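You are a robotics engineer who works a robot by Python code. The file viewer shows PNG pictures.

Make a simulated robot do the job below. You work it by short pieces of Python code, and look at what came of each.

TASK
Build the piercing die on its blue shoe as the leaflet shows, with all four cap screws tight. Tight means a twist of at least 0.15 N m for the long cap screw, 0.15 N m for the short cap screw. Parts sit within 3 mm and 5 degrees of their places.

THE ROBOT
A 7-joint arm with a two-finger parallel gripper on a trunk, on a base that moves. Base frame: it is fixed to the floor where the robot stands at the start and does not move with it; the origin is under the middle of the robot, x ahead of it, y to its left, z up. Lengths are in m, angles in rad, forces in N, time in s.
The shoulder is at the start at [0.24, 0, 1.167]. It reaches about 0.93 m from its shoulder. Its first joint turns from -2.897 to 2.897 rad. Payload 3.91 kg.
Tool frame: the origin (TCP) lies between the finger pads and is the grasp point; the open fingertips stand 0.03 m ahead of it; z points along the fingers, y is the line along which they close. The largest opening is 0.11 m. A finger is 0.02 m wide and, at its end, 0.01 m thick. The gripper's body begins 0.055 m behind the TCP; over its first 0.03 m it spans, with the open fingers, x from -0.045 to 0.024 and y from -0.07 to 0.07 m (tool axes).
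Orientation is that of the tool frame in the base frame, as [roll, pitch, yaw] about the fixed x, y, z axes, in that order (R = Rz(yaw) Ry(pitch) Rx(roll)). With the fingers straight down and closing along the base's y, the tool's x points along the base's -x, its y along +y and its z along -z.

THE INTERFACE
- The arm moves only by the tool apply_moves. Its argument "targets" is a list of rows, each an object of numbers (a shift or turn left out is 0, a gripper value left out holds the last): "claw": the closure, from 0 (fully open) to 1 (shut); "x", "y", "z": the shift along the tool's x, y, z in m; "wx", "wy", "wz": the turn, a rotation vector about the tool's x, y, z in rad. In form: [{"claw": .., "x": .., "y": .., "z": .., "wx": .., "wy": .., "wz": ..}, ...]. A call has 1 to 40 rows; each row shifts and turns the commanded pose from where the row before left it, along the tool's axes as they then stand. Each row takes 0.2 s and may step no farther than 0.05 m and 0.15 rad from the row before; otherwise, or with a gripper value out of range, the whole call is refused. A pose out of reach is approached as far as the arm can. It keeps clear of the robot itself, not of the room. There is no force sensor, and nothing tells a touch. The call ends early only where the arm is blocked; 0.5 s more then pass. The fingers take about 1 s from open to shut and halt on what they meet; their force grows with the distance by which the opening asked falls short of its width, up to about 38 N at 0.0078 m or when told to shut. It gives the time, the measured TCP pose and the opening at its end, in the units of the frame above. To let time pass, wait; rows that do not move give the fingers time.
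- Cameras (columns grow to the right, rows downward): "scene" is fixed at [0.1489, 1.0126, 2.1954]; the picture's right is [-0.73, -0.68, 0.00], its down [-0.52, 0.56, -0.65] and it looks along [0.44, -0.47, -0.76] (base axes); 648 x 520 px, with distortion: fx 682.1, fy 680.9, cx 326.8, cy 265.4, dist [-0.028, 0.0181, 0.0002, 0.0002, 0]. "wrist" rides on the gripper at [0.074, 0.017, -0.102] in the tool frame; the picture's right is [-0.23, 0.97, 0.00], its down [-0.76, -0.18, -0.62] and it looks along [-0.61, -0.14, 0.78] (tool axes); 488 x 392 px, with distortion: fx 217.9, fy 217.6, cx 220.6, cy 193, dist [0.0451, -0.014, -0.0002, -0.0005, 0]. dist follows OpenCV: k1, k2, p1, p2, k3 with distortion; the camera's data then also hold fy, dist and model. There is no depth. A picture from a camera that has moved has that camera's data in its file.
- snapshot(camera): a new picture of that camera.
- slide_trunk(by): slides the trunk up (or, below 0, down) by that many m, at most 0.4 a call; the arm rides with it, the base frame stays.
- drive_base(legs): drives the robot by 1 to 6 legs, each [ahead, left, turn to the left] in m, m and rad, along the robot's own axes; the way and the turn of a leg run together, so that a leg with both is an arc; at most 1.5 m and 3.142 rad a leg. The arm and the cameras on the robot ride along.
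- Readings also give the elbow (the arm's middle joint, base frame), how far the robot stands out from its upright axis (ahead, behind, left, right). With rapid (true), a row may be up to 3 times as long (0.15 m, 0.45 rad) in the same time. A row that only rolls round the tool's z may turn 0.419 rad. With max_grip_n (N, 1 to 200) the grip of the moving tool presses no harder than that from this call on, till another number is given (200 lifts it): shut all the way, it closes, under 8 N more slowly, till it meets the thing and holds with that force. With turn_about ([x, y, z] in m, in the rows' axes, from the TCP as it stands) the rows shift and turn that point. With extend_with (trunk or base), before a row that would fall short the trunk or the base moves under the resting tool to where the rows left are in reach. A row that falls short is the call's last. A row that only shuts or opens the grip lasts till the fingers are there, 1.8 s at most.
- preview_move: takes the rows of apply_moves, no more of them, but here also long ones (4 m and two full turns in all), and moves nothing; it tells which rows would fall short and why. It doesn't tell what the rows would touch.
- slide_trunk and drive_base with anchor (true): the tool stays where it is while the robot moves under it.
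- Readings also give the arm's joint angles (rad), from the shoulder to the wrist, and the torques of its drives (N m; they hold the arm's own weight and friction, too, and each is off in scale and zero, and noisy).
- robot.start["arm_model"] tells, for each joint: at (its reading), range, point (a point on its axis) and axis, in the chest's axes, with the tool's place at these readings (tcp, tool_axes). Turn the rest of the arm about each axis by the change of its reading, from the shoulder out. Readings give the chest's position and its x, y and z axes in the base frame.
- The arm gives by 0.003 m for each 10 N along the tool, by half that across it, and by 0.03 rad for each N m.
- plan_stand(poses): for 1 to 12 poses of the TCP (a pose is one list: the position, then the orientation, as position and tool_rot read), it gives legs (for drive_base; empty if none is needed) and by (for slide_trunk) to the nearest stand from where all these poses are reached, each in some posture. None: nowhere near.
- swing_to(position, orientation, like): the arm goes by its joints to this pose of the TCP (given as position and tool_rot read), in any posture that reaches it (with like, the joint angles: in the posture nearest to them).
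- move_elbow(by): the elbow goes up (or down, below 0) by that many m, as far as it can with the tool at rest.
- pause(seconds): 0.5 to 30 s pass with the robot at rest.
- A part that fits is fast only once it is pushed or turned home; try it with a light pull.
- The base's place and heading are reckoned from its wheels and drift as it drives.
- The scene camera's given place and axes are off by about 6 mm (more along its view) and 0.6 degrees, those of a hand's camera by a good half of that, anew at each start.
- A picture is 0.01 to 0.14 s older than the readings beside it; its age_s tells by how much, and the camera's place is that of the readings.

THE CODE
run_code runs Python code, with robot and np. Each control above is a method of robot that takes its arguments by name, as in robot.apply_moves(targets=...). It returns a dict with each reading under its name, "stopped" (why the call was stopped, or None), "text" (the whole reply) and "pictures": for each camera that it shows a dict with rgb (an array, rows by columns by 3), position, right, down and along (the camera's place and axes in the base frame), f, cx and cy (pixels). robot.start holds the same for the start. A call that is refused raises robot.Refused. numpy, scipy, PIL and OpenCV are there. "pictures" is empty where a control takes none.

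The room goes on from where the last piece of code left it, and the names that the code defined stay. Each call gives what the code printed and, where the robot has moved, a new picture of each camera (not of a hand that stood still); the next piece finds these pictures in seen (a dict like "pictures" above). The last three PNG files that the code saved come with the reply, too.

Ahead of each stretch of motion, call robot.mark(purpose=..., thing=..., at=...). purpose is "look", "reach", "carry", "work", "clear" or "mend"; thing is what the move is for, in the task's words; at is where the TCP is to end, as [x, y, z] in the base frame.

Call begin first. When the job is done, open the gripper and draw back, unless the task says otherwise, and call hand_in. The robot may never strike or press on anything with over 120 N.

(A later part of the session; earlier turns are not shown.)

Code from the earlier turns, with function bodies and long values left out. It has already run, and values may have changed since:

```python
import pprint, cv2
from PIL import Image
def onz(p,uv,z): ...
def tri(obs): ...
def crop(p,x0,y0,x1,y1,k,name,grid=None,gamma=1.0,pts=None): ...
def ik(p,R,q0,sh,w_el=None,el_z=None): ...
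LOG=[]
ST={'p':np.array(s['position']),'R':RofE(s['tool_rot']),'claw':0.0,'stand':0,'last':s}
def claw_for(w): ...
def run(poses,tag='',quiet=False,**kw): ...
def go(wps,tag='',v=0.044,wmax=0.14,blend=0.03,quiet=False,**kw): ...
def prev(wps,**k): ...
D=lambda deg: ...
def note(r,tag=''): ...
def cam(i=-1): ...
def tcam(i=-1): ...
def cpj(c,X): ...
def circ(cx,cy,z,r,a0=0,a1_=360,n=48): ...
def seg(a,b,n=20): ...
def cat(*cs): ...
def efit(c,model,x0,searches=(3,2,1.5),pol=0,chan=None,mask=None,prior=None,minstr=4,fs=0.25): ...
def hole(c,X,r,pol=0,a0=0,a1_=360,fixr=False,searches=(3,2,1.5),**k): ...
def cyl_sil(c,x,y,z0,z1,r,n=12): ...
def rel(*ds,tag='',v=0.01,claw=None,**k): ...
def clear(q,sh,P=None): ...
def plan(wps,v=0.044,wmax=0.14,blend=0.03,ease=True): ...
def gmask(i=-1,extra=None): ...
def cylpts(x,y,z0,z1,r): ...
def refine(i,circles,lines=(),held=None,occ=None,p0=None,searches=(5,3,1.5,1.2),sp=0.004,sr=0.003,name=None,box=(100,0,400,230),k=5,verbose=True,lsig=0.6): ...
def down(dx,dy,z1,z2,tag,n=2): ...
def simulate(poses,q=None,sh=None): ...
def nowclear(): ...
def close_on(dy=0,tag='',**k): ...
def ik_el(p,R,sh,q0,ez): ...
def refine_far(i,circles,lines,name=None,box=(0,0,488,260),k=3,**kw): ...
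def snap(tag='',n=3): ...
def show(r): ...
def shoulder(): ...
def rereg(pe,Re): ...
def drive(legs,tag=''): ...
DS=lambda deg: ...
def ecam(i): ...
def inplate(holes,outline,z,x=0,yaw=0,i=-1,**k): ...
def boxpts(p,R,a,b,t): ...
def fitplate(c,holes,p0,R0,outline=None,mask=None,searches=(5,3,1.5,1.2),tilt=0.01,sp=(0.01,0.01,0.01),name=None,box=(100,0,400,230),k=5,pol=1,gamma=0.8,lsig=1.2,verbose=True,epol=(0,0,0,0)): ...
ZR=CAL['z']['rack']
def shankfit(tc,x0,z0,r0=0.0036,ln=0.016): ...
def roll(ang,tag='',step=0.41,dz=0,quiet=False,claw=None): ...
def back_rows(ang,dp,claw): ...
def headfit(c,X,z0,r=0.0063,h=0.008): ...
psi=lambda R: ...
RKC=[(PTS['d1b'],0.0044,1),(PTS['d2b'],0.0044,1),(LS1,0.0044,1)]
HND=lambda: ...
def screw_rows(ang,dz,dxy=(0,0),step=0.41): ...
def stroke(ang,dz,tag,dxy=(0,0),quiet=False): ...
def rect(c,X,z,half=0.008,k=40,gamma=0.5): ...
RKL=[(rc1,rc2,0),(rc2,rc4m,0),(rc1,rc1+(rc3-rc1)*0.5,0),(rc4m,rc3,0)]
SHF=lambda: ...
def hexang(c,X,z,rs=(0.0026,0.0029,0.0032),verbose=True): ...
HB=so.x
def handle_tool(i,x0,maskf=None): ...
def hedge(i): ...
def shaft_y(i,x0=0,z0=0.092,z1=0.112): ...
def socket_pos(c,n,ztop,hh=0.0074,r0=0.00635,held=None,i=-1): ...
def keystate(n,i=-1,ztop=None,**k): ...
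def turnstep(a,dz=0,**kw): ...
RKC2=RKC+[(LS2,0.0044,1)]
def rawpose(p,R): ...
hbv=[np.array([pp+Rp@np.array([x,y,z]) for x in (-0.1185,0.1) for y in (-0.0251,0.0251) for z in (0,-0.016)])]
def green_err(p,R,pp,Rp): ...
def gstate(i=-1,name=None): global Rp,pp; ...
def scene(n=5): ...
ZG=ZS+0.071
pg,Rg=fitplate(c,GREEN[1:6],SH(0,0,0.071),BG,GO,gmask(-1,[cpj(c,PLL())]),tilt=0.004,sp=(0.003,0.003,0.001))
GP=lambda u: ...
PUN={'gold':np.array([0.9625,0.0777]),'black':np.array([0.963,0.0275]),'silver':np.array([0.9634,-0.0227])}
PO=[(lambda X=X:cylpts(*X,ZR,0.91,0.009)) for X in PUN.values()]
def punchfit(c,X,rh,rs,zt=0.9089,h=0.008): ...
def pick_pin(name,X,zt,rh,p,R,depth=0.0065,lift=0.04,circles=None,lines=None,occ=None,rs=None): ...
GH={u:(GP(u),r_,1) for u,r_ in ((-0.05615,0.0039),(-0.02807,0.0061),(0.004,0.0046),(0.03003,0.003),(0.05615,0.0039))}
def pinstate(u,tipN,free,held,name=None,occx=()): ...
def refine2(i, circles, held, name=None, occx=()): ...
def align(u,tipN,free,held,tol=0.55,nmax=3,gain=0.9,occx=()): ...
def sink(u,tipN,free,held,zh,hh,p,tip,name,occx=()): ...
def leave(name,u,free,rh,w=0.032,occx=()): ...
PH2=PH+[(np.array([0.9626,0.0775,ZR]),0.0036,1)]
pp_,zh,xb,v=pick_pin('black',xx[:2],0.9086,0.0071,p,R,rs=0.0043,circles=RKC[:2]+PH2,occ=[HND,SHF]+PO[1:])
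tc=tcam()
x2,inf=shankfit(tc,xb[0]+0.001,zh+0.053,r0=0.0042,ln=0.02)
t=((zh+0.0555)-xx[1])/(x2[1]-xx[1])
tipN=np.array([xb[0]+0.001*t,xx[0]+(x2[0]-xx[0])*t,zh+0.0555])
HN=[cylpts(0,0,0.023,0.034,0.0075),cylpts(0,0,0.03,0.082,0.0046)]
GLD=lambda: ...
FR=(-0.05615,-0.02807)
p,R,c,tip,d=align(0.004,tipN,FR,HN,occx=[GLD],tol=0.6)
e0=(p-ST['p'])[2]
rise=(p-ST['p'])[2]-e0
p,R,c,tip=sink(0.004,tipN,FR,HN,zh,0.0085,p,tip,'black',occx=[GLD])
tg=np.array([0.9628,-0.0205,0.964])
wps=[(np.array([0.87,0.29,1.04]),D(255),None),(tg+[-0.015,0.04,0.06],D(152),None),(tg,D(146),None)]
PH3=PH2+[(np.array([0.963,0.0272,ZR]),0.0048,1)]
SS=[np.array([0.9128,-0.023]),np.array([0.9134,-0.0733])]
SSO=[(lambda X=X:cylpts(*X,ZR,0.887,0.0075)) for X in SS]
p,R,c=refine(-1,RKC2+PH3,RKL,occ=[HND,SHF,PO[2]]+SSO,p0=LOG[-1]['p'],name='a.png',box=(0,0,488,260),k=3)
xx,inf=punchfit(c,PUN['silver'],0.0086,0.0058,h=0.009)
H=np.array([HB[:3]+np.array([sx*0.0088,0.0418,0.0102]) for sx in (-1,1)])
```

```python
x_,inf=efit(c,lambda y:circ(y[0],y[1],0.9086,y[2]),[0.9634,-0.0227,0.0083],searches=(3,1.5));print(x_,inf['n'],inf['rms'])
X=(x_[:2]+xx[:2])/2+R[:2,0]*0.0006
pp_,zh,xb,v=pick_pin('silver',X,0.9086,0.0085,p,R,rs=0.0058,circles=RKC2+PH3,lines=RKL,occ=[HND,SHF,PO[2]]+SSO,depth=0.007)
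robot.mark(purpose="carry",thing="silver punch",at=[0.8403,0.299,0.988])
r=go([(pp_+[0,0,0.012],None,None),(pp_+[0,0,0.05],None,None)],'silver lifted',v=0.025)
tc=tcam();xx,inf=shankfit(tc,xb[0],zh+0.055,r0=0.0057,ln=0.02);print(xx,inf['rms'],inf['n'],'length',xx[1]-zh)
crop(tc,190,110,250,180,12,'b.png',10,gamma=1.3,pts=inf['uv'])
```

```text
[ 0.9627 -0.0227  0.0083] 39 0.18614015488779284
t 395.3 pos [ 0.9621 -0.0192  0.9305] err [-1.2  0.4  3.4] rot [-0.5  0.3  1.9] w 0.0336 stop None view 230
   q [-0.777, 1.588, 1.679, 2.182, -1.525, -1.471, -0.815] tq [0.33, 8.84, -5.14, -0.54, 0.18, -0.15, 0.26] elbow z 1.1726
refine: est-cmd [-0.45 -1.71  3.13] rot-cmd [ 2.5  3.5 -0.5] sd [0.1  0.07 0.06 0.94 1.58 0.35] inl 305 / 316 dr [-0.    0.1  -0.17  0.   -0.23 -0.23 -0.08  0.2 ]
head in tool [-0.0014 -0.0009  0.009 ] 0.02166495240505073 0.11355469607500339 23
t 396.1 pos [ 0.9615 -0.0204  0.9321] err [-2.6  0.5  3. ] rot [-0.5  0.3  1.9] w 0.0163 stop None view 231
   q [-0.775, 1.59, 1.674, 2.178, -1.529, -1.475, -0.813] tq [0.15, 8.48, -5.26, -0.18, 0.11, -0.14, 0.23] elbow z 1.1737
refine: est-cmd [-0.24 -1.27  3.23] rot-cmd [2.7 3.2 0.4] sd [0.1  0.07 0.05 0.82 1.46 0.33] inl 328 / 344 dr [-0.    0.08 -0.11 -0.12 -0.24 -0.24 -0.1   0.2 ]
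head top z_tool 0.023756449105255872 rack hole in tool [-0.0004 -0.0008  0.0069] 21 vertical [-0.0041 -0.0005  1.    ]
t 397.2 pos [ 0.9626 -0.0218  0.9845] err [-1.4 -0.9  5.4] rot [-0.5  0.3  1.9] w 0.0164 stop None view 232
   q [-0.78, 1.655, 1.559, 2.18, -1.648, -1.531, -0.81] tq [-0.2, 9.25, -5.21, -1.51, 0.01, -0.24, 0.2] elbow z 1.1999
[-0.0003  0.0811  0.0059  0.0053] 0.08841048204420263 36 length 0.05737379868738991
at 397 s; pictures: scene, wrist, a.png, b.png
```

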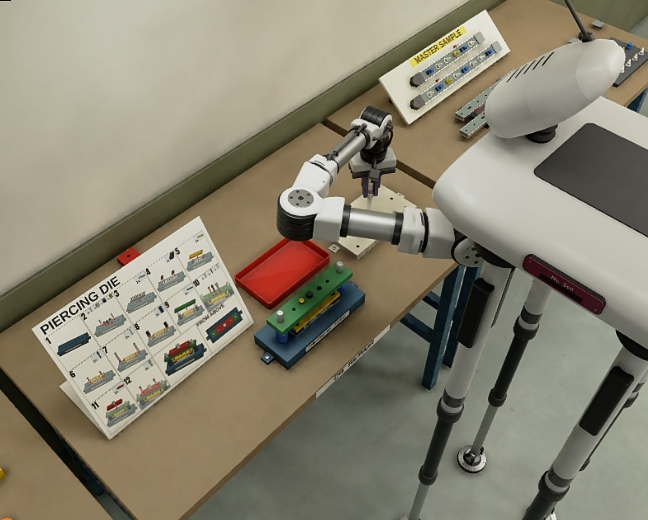

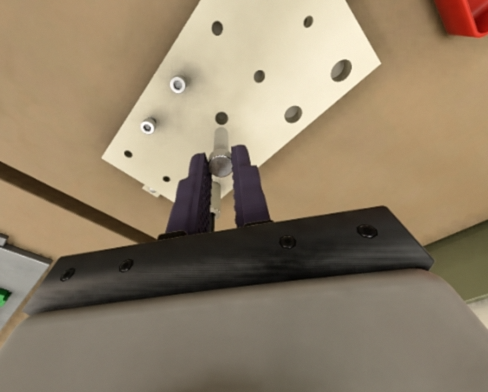

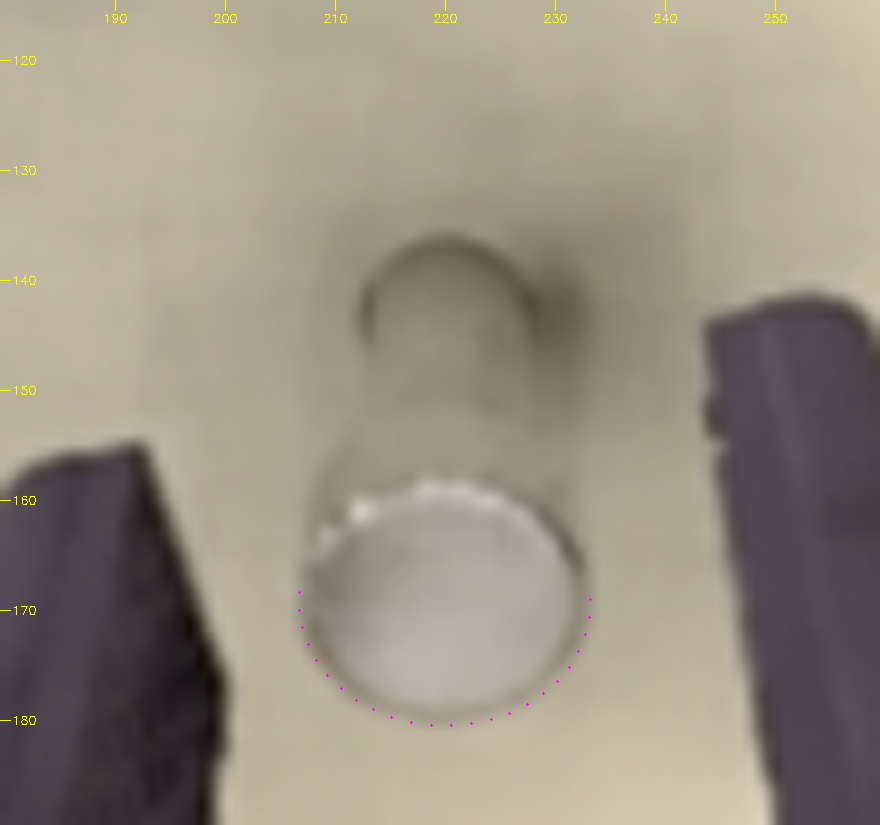

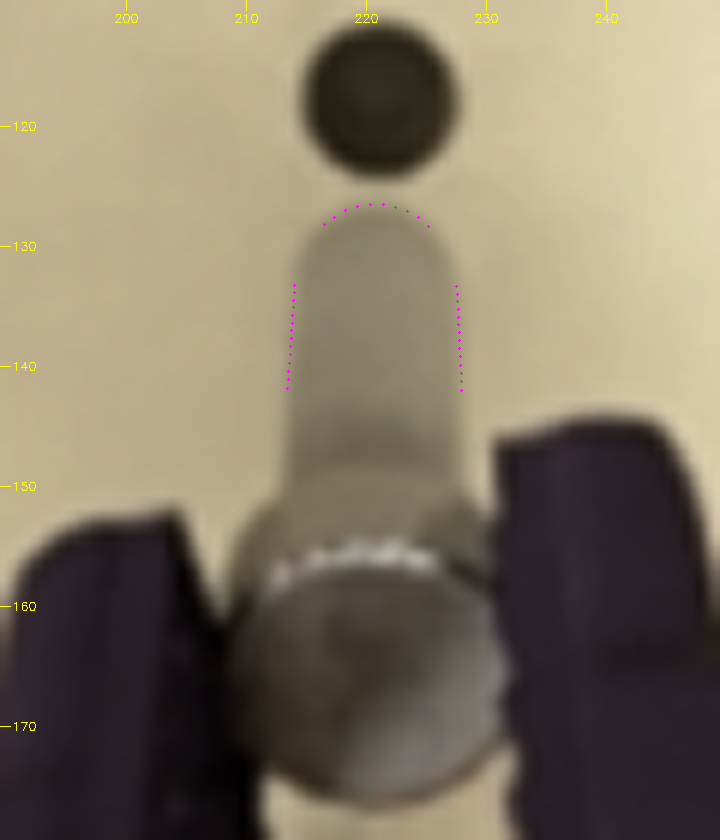

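```python
tipN=np.array([0.0002,-0.0002,zh+0.0558])
tg=np.r_[GP(-0.02807)[:2]+[-0.0007,0.0005],ZG+tipN[2]+0.0005]
wps=[(np.array([0.95,0.03,1.04]),D(140),None),(np.array([0.885,0.28,1.06]),DS(96),None),(tg+[0,0,0.018],DS(90),None),(tg,DS(90),None)]
r=go(wps,'silver hover hole')
HN=[cylpts(0,0,0.023,0.034,0.009),cylpts(0,0,0.03,0.082,0.0062)]
BLK=lambda:cylpts(*GP(0.004)[:2],ZG,ZG+0.011,0.008)
GH[0.03003]=None;FR=(0.05615,-0.05615);OX=[GLD,BLK]
p,R,c,tip=pinstate(-0.02807,tipN,FR,HN,occx=OX,name='a.png')
crop(c,200,110,245,155,20,'b.png',5,gamma=0.8,pts=np.r_[cpj(c,circ(*GP(-0.02807),0.0061,n=24)[0]),cpj(tcam(),circ(*tipN,0.0052,-40,70,8)[0])])
for u,rh in ((0.004,0.0072),(0.03003,0.0058)):
    xx,inf=efit(c,lambda y:circ(y[0],y[1],pg[2]+0.0095,y[2]),[*GP(u)[:2],rh-0.0005],searches=(3,1.5));print(u,((xx[:2]-GP(u)[:2])*1e3).round(2),xx[2],inf['n'])
```

```text
t 399.8 pos [0.8375 0.2984 1.0366] err [-2.4 -0.7  1.9] rot [-1.   0.6 -3.2] w 0.0164 stop None view 233
   q [-1.873, 1.641, 1.361, 2.398, -1.773, -1.66, 1.023] tq [-0.06, 8.08, -4.85, -1.53, 0.08, -0.19, 0.19] elbow z 1.1991
refine: est-cmd [ 0.73 -1.15  1.82] rot-cmd [-1.8 -0.2 -3. ] sd [0.18 0.23 0.39 2.36 1.34 1.46] inl 202 / 207 dr [0.14 0.  ]
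tip [0.8404 0.2981 0.9569] hole-tip mm [ 0.16  0.6  -2.54]
0.004 [ 0.13 -0.24] 0.00713181431151909 33
0.03003 [0.23 0.5 ] 0.005166280864942114 48
at 400 s; pictures: scene, wrist, a.png, b.png
```

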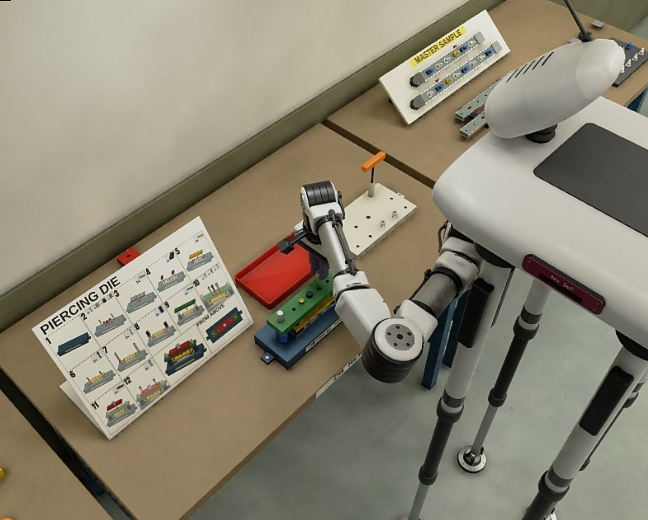

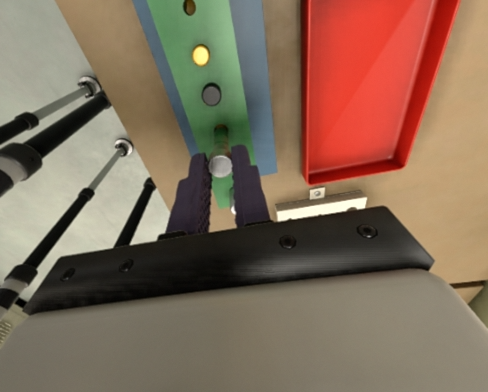

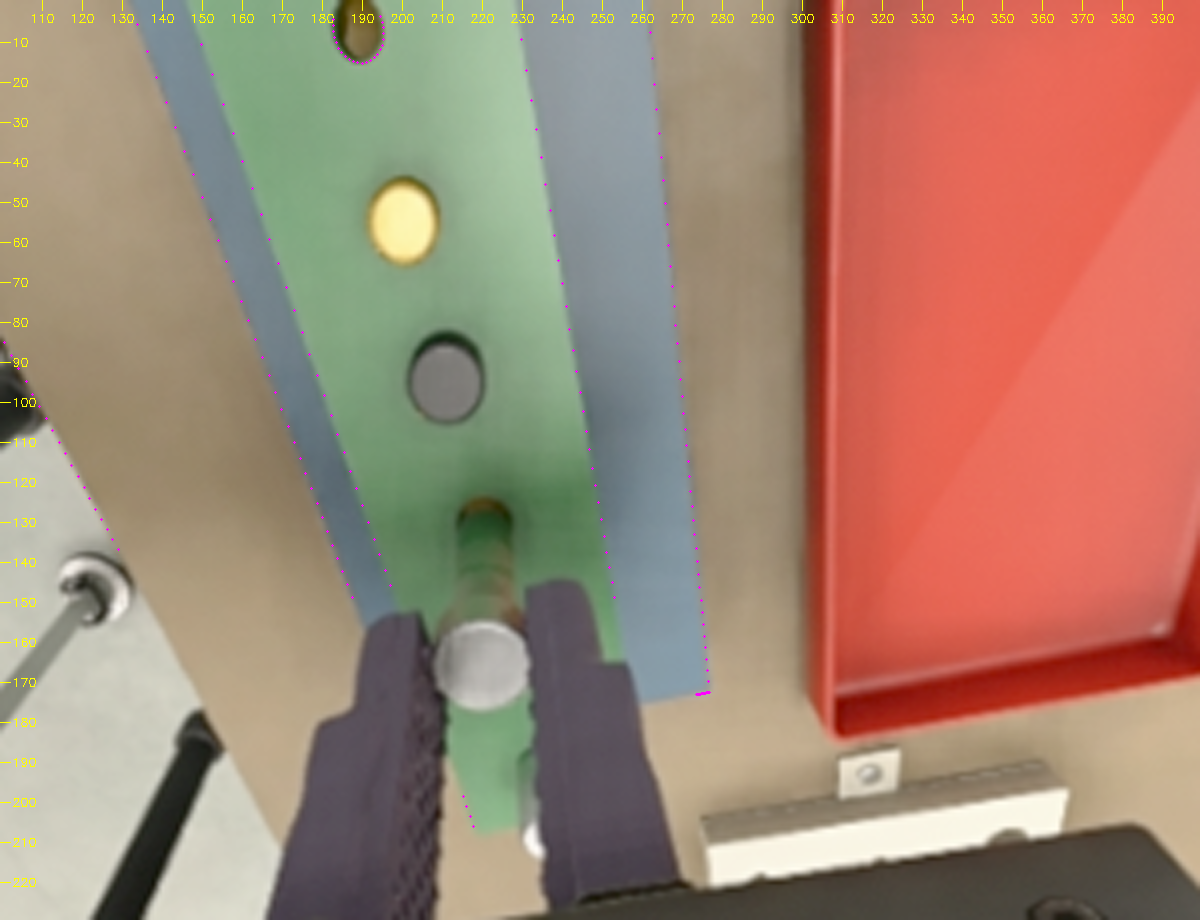

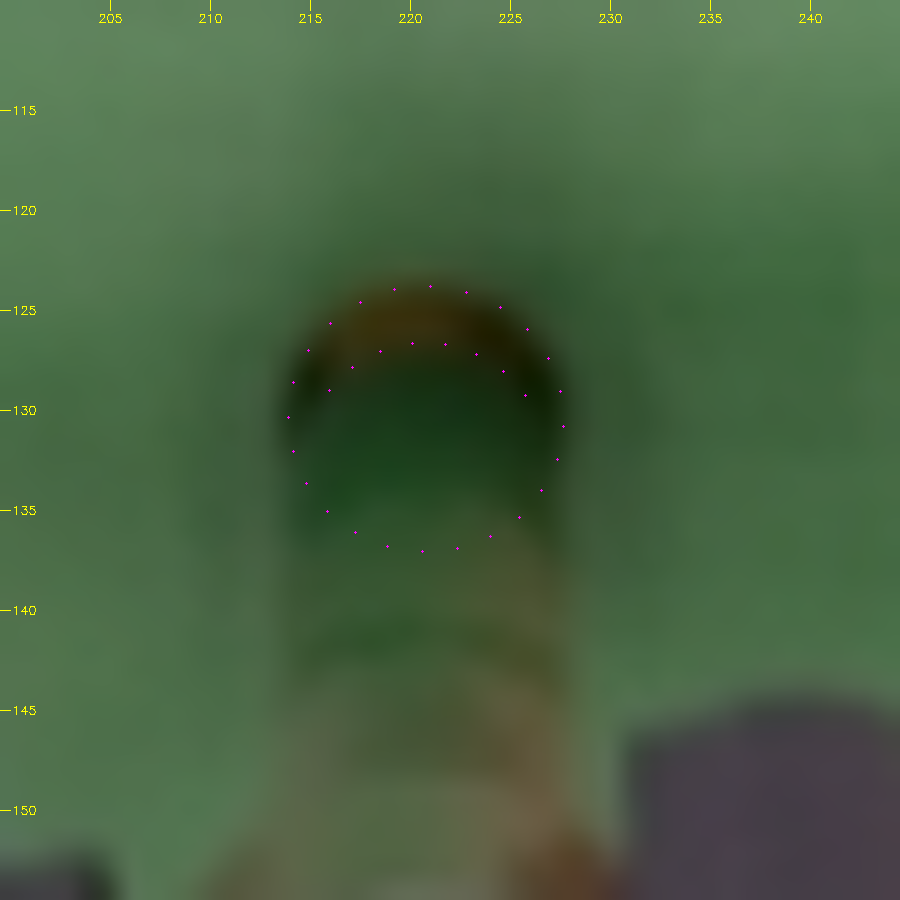

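```python
import inspect
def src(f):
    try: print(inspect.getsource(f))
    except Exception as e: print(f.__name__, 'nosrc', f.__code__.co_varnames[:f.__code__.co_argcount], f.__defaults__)
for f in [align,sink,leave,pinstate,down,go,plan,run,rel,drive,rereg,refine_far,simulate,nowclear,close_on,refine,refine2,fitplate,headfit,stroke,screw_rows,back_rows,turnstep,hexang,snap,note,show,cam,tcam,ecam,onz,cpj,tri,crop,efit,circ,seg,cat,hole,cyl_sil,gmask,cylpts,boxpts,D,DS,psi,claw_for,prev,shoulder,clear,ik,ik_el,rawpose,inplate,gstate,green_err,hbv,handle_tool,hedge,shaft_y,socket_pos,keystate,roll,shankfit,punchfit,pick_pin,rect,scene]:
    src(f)
print(ST.keys())
```

```text
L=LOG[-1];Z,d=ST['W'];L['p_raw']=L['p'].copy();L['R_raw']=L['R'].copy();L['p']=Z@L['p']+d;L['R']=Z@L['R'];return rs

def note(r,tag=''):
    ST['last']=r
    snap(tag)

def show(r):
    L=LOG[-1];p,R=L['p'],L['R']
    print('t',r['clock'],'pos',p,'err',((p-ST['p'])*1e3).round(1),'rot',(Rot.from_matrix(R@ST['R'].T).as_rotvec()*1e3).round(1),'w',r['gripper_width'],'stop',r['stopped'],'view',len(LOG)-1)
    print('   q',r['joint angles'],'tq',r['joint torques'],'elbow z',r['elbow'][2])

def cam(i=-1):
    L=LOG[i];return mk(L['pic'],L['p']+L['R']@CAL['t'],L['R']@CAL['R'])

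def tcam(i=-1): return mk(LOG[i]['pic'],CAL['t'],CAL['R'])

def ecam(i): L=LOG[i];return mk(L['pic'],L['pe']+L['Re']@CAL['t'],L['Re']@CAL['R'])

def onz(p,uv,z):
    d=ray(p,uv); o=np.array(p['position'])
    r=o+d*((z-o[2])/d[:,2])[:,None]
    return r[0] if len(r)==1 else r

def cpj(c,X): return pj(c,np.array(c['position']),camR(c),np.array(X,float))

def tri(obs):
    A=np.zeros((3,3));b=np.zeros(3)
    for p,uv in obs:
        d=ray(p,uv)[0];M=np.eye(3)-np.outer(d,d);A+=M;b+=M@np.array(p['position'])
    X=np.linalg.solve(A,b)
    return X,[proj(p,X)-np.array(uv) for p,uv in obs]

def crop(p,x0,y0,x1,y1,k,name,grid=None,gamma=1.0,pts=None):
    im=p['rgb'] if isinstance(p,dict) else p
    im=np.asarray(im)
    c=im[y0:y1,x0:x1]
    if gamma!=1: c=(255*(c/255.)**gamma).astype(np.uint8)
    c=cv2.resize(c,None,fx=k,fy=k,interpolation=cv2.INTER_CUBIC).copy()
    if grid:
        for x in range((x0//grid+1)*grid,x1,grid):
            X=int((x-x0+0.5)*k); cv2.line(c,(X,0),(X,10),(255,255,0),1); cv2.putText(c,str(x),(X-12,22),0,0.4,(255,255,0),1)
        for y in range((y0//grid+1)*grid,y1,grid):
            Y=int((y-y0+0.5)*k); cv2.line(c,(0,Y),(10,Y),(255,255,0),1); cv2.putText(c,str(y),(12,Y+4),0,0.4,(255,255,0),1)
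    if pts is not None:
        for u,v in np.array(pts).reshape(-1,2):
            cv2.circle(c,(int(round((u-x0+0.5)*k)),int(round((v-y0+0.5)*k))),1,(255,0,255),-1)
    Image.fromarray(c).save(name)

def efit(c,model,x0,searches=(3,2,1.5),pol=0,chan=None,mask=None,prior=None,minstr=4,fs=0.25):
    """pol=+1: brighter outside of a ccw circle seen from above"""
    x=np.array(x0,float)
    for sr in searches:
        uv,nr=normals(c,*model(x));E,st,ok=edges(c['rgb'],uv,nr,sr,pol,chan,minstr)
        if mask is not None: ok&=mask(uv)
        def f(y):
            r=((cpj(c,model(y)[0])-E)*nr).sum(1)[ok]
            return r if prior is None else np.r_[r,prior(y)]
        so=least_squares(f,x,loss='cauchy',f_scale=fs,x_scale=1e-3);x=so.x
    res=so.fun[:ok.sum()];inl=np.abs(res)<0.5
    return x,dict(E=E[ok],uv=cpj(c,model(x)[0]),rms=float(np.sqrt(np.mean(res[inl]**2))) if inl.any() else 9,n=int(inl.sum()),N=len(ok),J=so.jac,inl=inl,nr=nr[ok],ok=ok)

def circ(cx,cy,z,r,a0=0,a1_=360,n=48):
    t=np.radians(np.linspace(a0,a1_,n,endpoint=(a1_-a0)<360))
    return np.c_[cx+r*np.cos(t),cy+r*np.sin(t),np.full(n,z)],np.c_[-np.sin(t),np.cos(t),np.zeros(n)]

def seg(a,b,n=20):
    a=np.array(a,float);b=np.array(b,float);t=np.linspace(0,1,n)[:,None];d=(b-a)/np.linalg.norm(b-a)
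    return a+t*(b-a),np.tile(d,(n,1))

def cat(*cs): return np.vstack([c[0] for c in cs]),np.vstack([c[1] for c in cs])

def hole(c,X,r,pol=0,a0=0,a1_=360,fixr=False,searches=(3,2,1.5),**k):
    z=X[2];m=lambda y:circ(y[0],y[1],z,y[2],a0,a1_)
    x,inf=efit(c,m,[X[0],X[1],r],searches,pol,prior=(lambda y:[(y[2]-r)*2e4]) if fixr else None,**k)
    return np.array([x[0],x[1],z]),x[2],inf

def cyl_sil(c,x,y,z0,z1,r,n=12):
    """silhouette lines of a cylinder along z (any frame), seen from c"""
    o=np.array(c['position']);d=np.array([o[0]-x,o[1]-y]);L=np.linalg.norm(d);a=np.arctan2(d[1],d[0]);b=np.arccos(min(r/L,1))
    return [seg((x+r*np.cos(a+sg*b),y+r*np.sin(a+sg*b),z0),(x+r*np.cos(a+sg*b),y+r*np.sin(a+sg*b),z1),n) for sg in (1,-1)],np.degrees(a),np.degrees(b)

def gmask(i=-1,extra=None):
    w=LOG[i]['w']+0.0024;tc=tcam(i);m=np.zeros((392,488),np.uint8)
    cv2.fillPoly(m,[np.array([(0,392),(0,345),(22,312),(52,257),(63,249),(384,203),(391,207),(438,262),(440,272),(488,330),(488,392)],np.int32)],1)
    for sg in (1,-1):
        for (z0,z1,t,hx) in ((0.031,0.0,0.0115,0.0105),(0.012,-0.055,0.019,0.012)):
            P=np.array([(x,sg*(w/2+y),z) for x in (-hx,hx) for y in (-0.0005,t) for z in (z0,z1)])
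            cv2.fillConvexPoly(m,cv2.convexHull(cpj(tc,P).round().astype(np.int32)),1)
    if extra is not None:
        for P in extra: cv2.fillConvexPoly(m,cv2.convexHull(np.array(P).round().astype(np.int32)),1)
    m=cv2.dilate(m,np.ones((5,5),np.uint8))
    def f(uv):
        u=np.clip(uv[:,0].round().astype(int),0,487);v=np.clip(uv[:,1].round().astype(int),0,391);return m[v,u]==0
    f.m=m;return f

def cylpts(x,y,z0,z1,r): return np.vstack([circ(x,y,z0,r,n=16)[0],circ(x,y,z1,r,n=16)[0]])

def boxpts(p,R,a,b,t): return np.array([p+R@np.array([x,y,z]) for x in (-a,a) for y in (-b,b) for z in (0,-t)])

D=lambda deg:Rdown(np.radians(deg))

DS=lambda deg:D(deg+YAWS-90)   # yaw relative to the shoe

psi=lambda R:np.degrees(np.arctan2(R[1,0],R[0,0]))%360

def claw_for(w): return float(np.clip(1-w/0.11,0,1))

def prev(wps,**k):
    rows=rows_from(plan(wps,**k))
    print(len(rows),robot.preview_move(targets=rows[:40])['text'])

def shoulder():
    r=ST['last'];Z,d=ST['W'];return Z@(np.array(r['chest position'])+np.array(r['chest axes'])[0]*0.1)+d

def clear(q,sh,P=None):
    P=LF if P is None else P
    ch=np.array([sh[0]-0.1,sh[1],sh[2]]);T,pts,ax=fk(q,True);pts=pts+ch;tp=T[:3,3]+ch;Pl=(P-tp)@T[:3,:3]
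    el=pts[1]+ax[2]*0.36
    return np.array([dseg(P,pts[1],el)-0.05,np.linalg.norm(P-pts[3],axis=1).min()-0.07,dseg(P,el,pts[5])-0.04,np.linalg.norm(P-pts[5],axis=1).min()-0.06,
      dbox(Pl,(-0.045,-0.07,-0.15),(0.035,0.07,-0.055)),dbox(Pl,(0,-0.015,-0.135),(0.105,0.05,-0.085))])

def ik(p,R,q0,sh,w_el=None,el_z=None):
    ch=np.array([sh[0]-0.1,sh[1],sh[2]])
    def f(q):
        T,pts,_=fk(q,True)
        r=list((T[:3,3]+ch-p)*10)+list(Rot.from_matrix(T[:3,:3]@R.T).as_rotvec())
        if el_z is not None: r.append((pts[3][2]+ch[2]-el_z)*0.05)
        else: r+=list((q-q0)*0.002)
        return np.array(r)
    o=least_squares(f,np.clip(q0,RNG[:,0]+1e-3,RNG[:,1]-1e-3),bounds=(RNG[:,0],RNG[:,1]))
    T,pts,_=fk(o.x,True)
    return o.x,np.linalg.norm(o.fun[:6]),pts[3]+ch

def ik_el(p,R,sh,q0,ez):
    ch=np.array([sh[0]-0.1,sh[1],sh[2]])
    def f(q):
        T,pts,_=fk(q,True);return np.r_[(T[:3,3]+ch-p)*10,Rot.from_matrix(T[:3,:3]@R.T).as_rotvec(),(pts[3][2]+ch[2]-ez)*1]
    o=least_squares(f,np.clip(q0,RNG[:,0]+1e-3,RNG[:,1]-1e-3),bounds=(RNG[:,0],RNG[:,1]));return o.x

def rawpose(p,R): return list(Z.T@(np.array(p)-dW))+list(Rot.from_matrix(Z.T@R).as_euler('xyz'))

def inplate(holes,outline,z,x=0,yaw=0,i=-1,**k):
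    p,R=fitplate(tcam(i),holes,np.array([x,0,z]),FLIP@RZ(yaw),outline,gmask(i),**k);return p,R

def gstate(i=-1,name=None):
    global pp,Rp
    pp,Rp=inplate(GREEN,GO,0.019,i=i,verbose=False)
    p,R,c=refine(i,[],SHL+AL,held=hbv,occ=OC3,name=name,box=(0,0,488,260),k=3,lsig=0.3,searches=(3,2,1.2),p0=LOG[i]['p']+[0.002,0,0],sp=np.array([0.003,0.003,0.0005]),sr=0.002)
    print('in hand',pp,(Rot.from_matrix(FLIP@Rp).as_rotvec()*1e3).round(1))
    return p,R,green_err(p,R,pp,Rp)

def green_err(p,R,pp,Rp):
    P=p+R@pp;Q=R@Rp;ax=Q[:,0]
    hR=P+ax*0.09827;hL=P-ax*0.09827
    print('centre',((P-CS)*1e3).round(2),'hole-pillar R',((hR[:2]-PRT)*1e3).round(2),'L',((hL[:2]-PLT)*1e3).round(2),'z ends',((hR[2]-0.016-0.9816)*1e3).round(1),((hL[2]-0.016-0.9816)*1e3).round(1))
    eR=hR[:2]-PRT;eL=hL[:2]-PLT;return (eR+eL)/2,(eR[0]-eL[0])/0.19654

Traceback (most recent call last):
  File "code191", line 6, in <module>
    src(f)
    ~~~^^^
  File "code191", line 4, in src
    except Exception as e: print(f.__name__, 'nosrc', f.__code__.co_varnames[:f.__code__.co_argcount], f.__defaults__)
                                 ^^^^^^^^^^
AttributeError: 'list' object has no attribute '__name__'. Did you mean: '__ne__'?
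at 400 s; pictures: none, as the robot has not moved
```

```python
p,R,c,tip,d=align(-0.02807,tipN,FR,HN,occx=OX,tol=0.7)
e0=(p-ST['p'])[2]
r=down(d[0]*.5,d[1]*.5,1.5,-d[2]+4.5,'silver in1')
p,R,c,tip=pinstate(-0.02807,tipN,FR,HN,name='a.png',occx=OX);print('rise',((p-ST['p'])[2]-e0)*1e3)
```

```text
refine: est-cmd [ 0.73 -1.15  1.82] rot-cmd [-1.8 -0.2 -3. ] sd [0.18 0.23 0.39 2.36 1.34 1.46] inl 202 / 207 dr [0.14 0.  ]
tip [0.8404 0.2981 0.9569] hole-tip mm [ 0.16  0.6  -2.54]
t 400.9 pos [0.8397 0.3    1.0317] err [-0.2  0.5  4.1] rot [-1.   0.6 -1.2] w 0.0164 stop None view 234
   q [-1.871, 1.632, 1.377, 2.396, -1.756, -1.656, 1.025] tq [0.25, 7.61, -4.57, -2.55, 0.08, -0.22, 0.22] elbow z 1.1991
refine: est-cmd [ 1.08 -0.53  2.7 ] rot-cmd [-1.1 -0.6 -2.5] sd [0.17 0.21 0.39 2.38 1.33 1.47] inl 195 / 205 dr [0.12 0.  ]
tip [0.8409 0.2991 0.9508] hole-tip mm [-0.31 -0.38  3.62]
rise 0.884803205731588
at 401 s; pictures: scene, wrist, a.png
```

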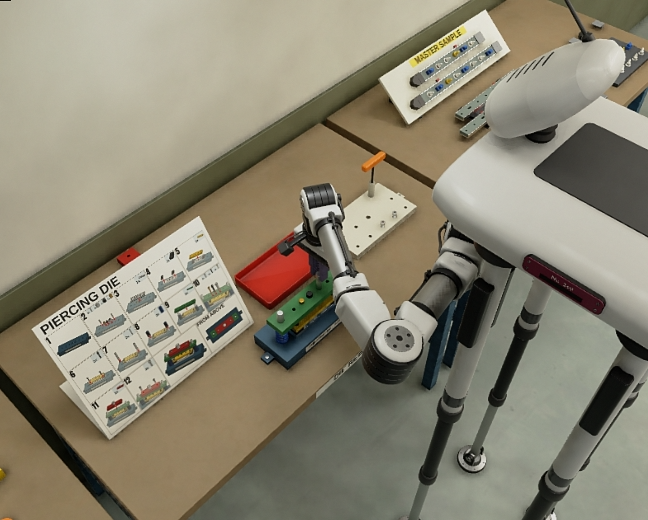

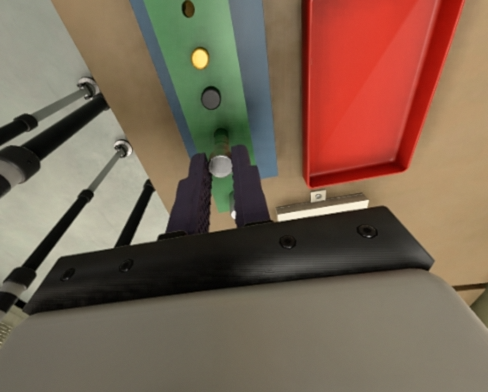

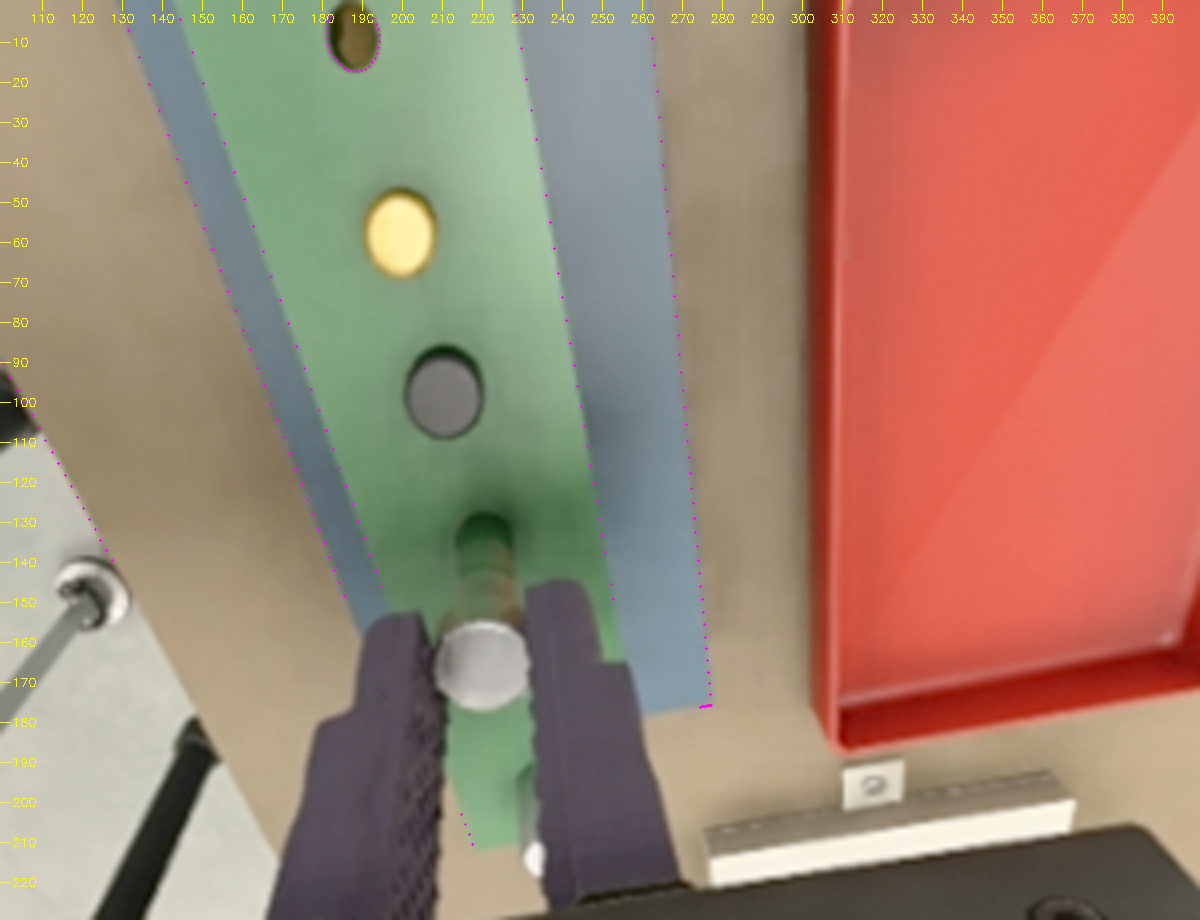

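```python
p,R,c,tip=sink(-0.02807,tipN,FR,HN,zh,0.009,p,tip,'silver',occx=OX)
crop(c,150,60,300,200,7,'a.png',10,gamma=0.8)
```

```text
t 401.9 pos [0.8393 0.2997 0.9991] err [-0.4  0.4  3.9] rot [-1.   0.6 -1.2] w 0.0164 stop None view 235
   q [-1.876, 1.59, 1.463, 2.414, -1.665, -1.628, 1.025] tq [-0.99, 7.72, -4.73, -0.8, 0.16, -0.17, 0.2] elbow z 1.1774
refine: est-cmd [ 0.94 -0.12  3.86] rot-cmd [-2.3  0.1 -3.3] sd [0.14 0.13 0.3  2.2  1.19 1.44] inl 190 / 197 dr [ 0.16 -0.05]
tip [0.8405 0.2991 0.9195] hole-tip mm [ 0.07 -0.46 34.93]
rise 1.1533870363801269
t 402.8 pos [0.8386 0.2987 0.9886] err [-1.2 -0.5  4.9] rot [ 0.  -1.6 -1.2] w 0.0164 stop None view 236
   q [-1.88, 1.587, 1.499, 2.419, -1.634, -1.606, 1.023] tq [-0.56, 7.97, -3.71, -0.08, -0.67, -0.35, 0.17] elbow z 1.1764
refine: est-cmd [0.61 0.06 5.4 ] rot-cmd [-0.4 -0.3 -3.6] sd [0.13 0.11 0.23 2.05 1.13 1.42] inl 191 / 202 dr [0.21 0.05]
tip [0.8402 0.2993 0.9095] hole-tip mm [ 0.33 -0.67 44.84]
rise 2.6931359989469383 head top above green 10.950974971584815
at 403 s; pictures: scene, wrist, a.png
```

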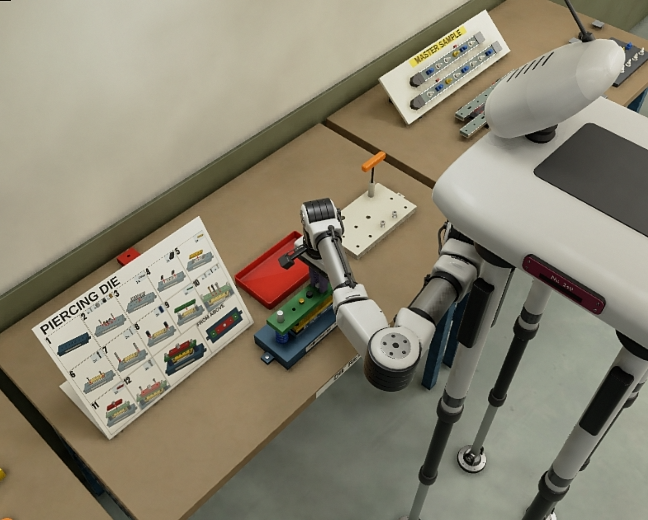

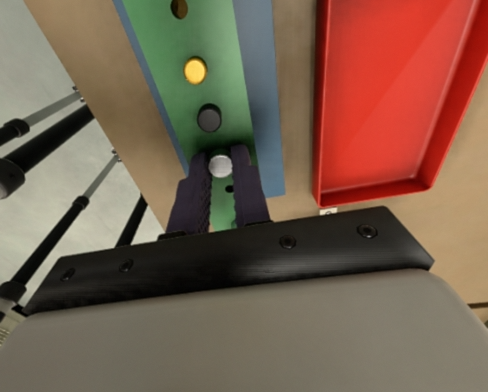

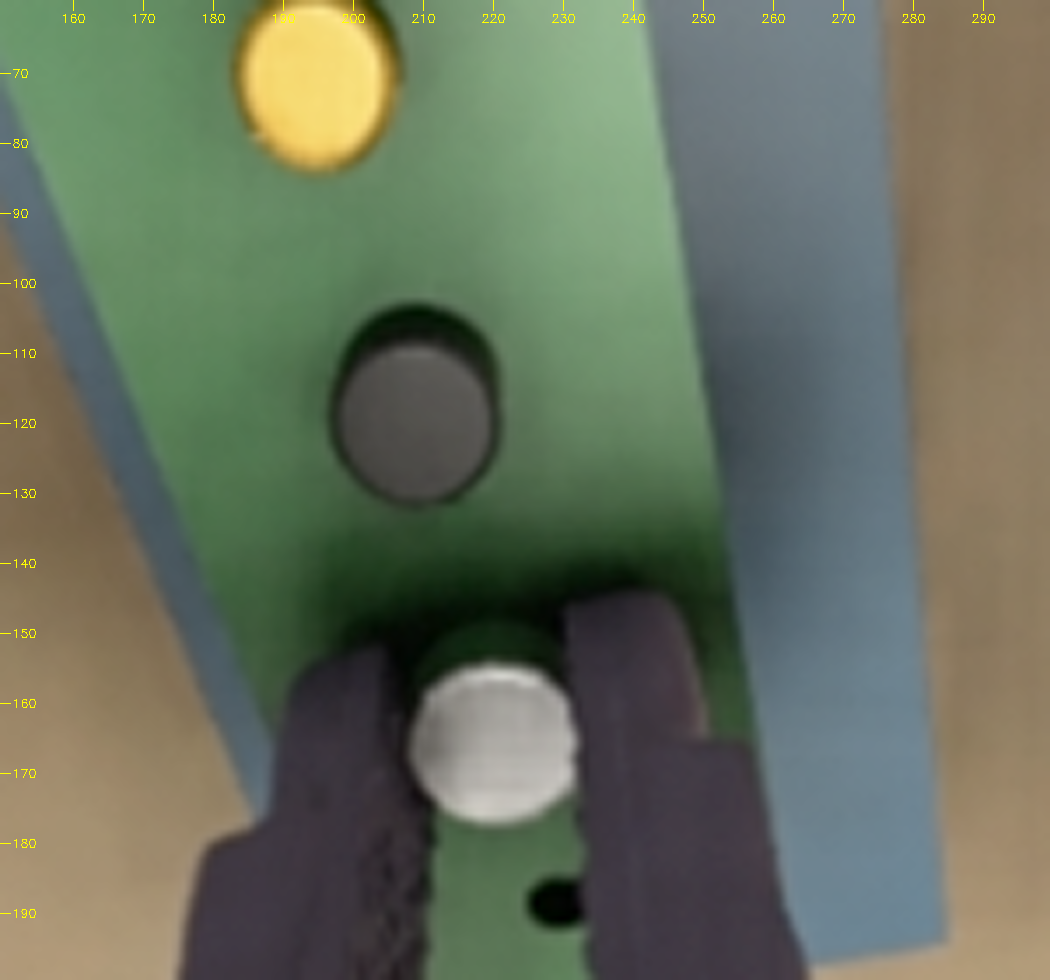

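```python
leave('silver punch',-0.02807,FR,0.0086,w=0.036,occx=OX)
```

```text
t 404.2 pos [0.8404 0.3007 1.0278] err [0.6 1.6 4.1] rot [-7.   3.5 -2.2] w 0.0364 stop None view 237
   q [-1.873, 1.623, 1.384, 2.398, -1.749, -1.66, 1.026] tq [0.15, 7.91, -4.59, -2.31, 0.24, -0.16, 0.2] elbow z 1.1957
refine: est-cmd [-0.15  0.81  3.78] rot-cmd [-6.6  1.4 -2.5] sd [0.16 0.22 0.43 2.82 1.31 1.34] inl 189 / 200 dr [ 0.16 -0.2 ]
silver punch top,bottom,r,dx,dy [ 8.96  8.66  8.95 -0.04  0.01] 0.17788817068081117 52 58
at 404 s; pictures: scene, wrist, b.png
```

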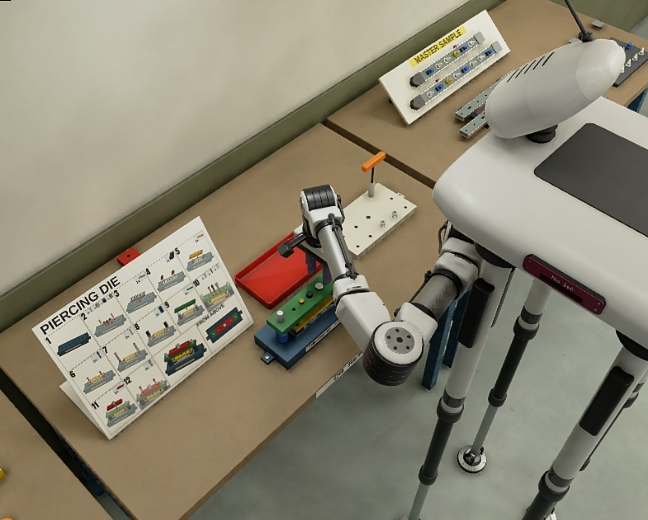

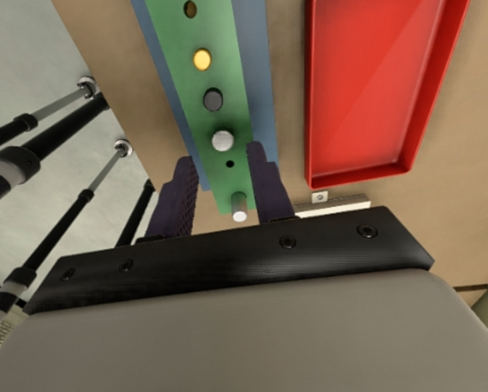

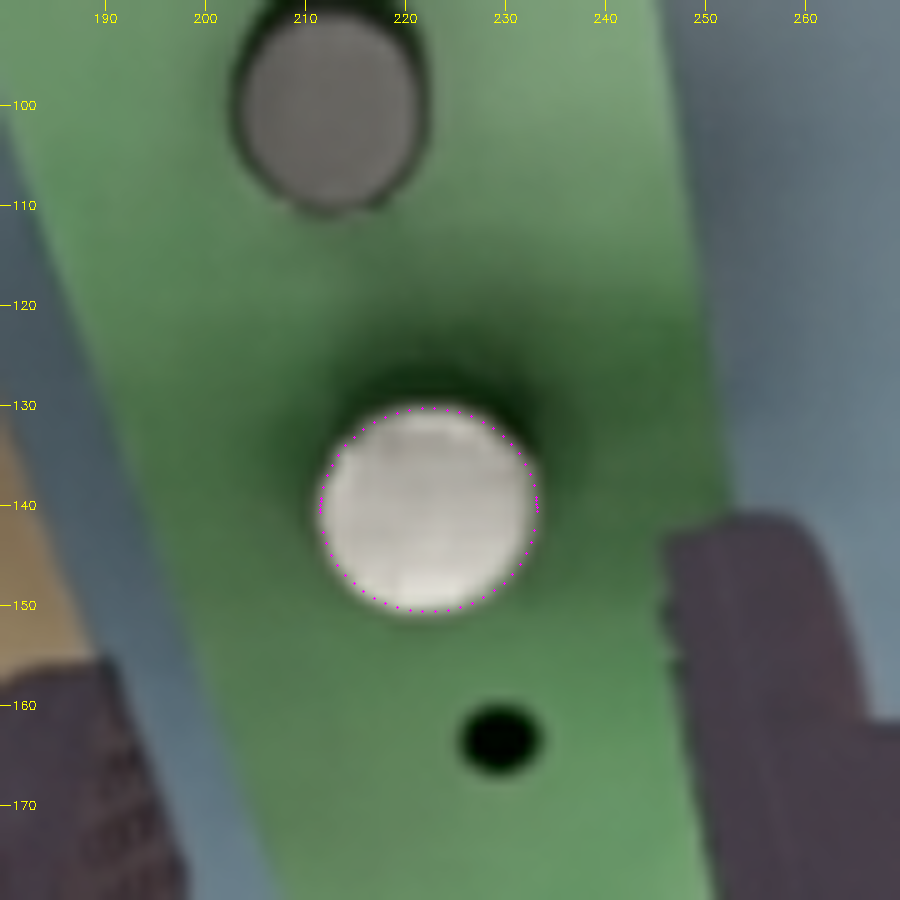

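```python
ims=[]
RP=np.array([1.265,0.511,0.869])
for i in (181,182,184,185,187):
    c=cam(i);uv=cpj(c,[RP])[0];print(i,LOG[i].get('tag'),LOG[i]['p'],round(psi(LOG[i]['R'])),uv)
    u,v=uv.round().astype(int);x0=int(np.clip(u-50,0,388));y0=int(np.clip(v-40,0,312))
    ims.append(cv2.resize(np.asarray(c['rgb'])[y0:y0+80,x0:x0+100],None,fx=6,fy=6,interpolation=cv2.INTER_CUBIC))
ims.append(ims[0]*0)
Image.fromarray(np.vstack([np.hstack(ims[:3]),np.hstack(ims[3:])])).save('a.png')
s=scene(6)
crop(s,20,205,270,445,5,'b.png',None)
print([ (i,LOG[i].get('tag')) for i in range(0,30)])
```

```text
181 stand B [1.2234 0.2363 1.0297] 180 [482.6158  78.1129]
182 spring2 hover [1.2854 0.3743 0.9575] 180 [393.6829  61.0422]
184 spring2 grasp [1.2901 0.3724 0.9059] 180 [456.748   65.0773]
185 spring2 closed [1.2866 0.374  0.9053] 180 [451.6114  73.0309]
187 stand C [1.0414 0.2601 1.0643] 165 [444.7516 150.0705]
[(0, 'start'), (1, 'A'), (2, 'B'), (3, 'd1 pre'), (4, 'd1 grip'), (5, 'd1 mid'), (6, 'd1 hover'), (7, 'd1 in'), (8, 'd1 in'), (9, 'd1 in'), (10, 'd1 press'), (11, 'd1 pull'), (12, 'd1 seat'), (13, 'd1 rel'), (14, 'd2 pre'), (15, 'd2 grip'), (16, 'd2 hover'), (17, 'd2 in'), (18, 'd2 in'), (19, 'd2 rel'), (20, 'bk hover'), (21, 'bk pre'), (22, 'bk grip'), (23, 'bk hover2'), (24, 'bk re'), (25, 'bk re2'), (26, 'bk pre'), (27, 'bk grip'), (28, 'bk hover2'), (29, 'bk in')]
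at 404 s; pictures: a.png, b.png
```

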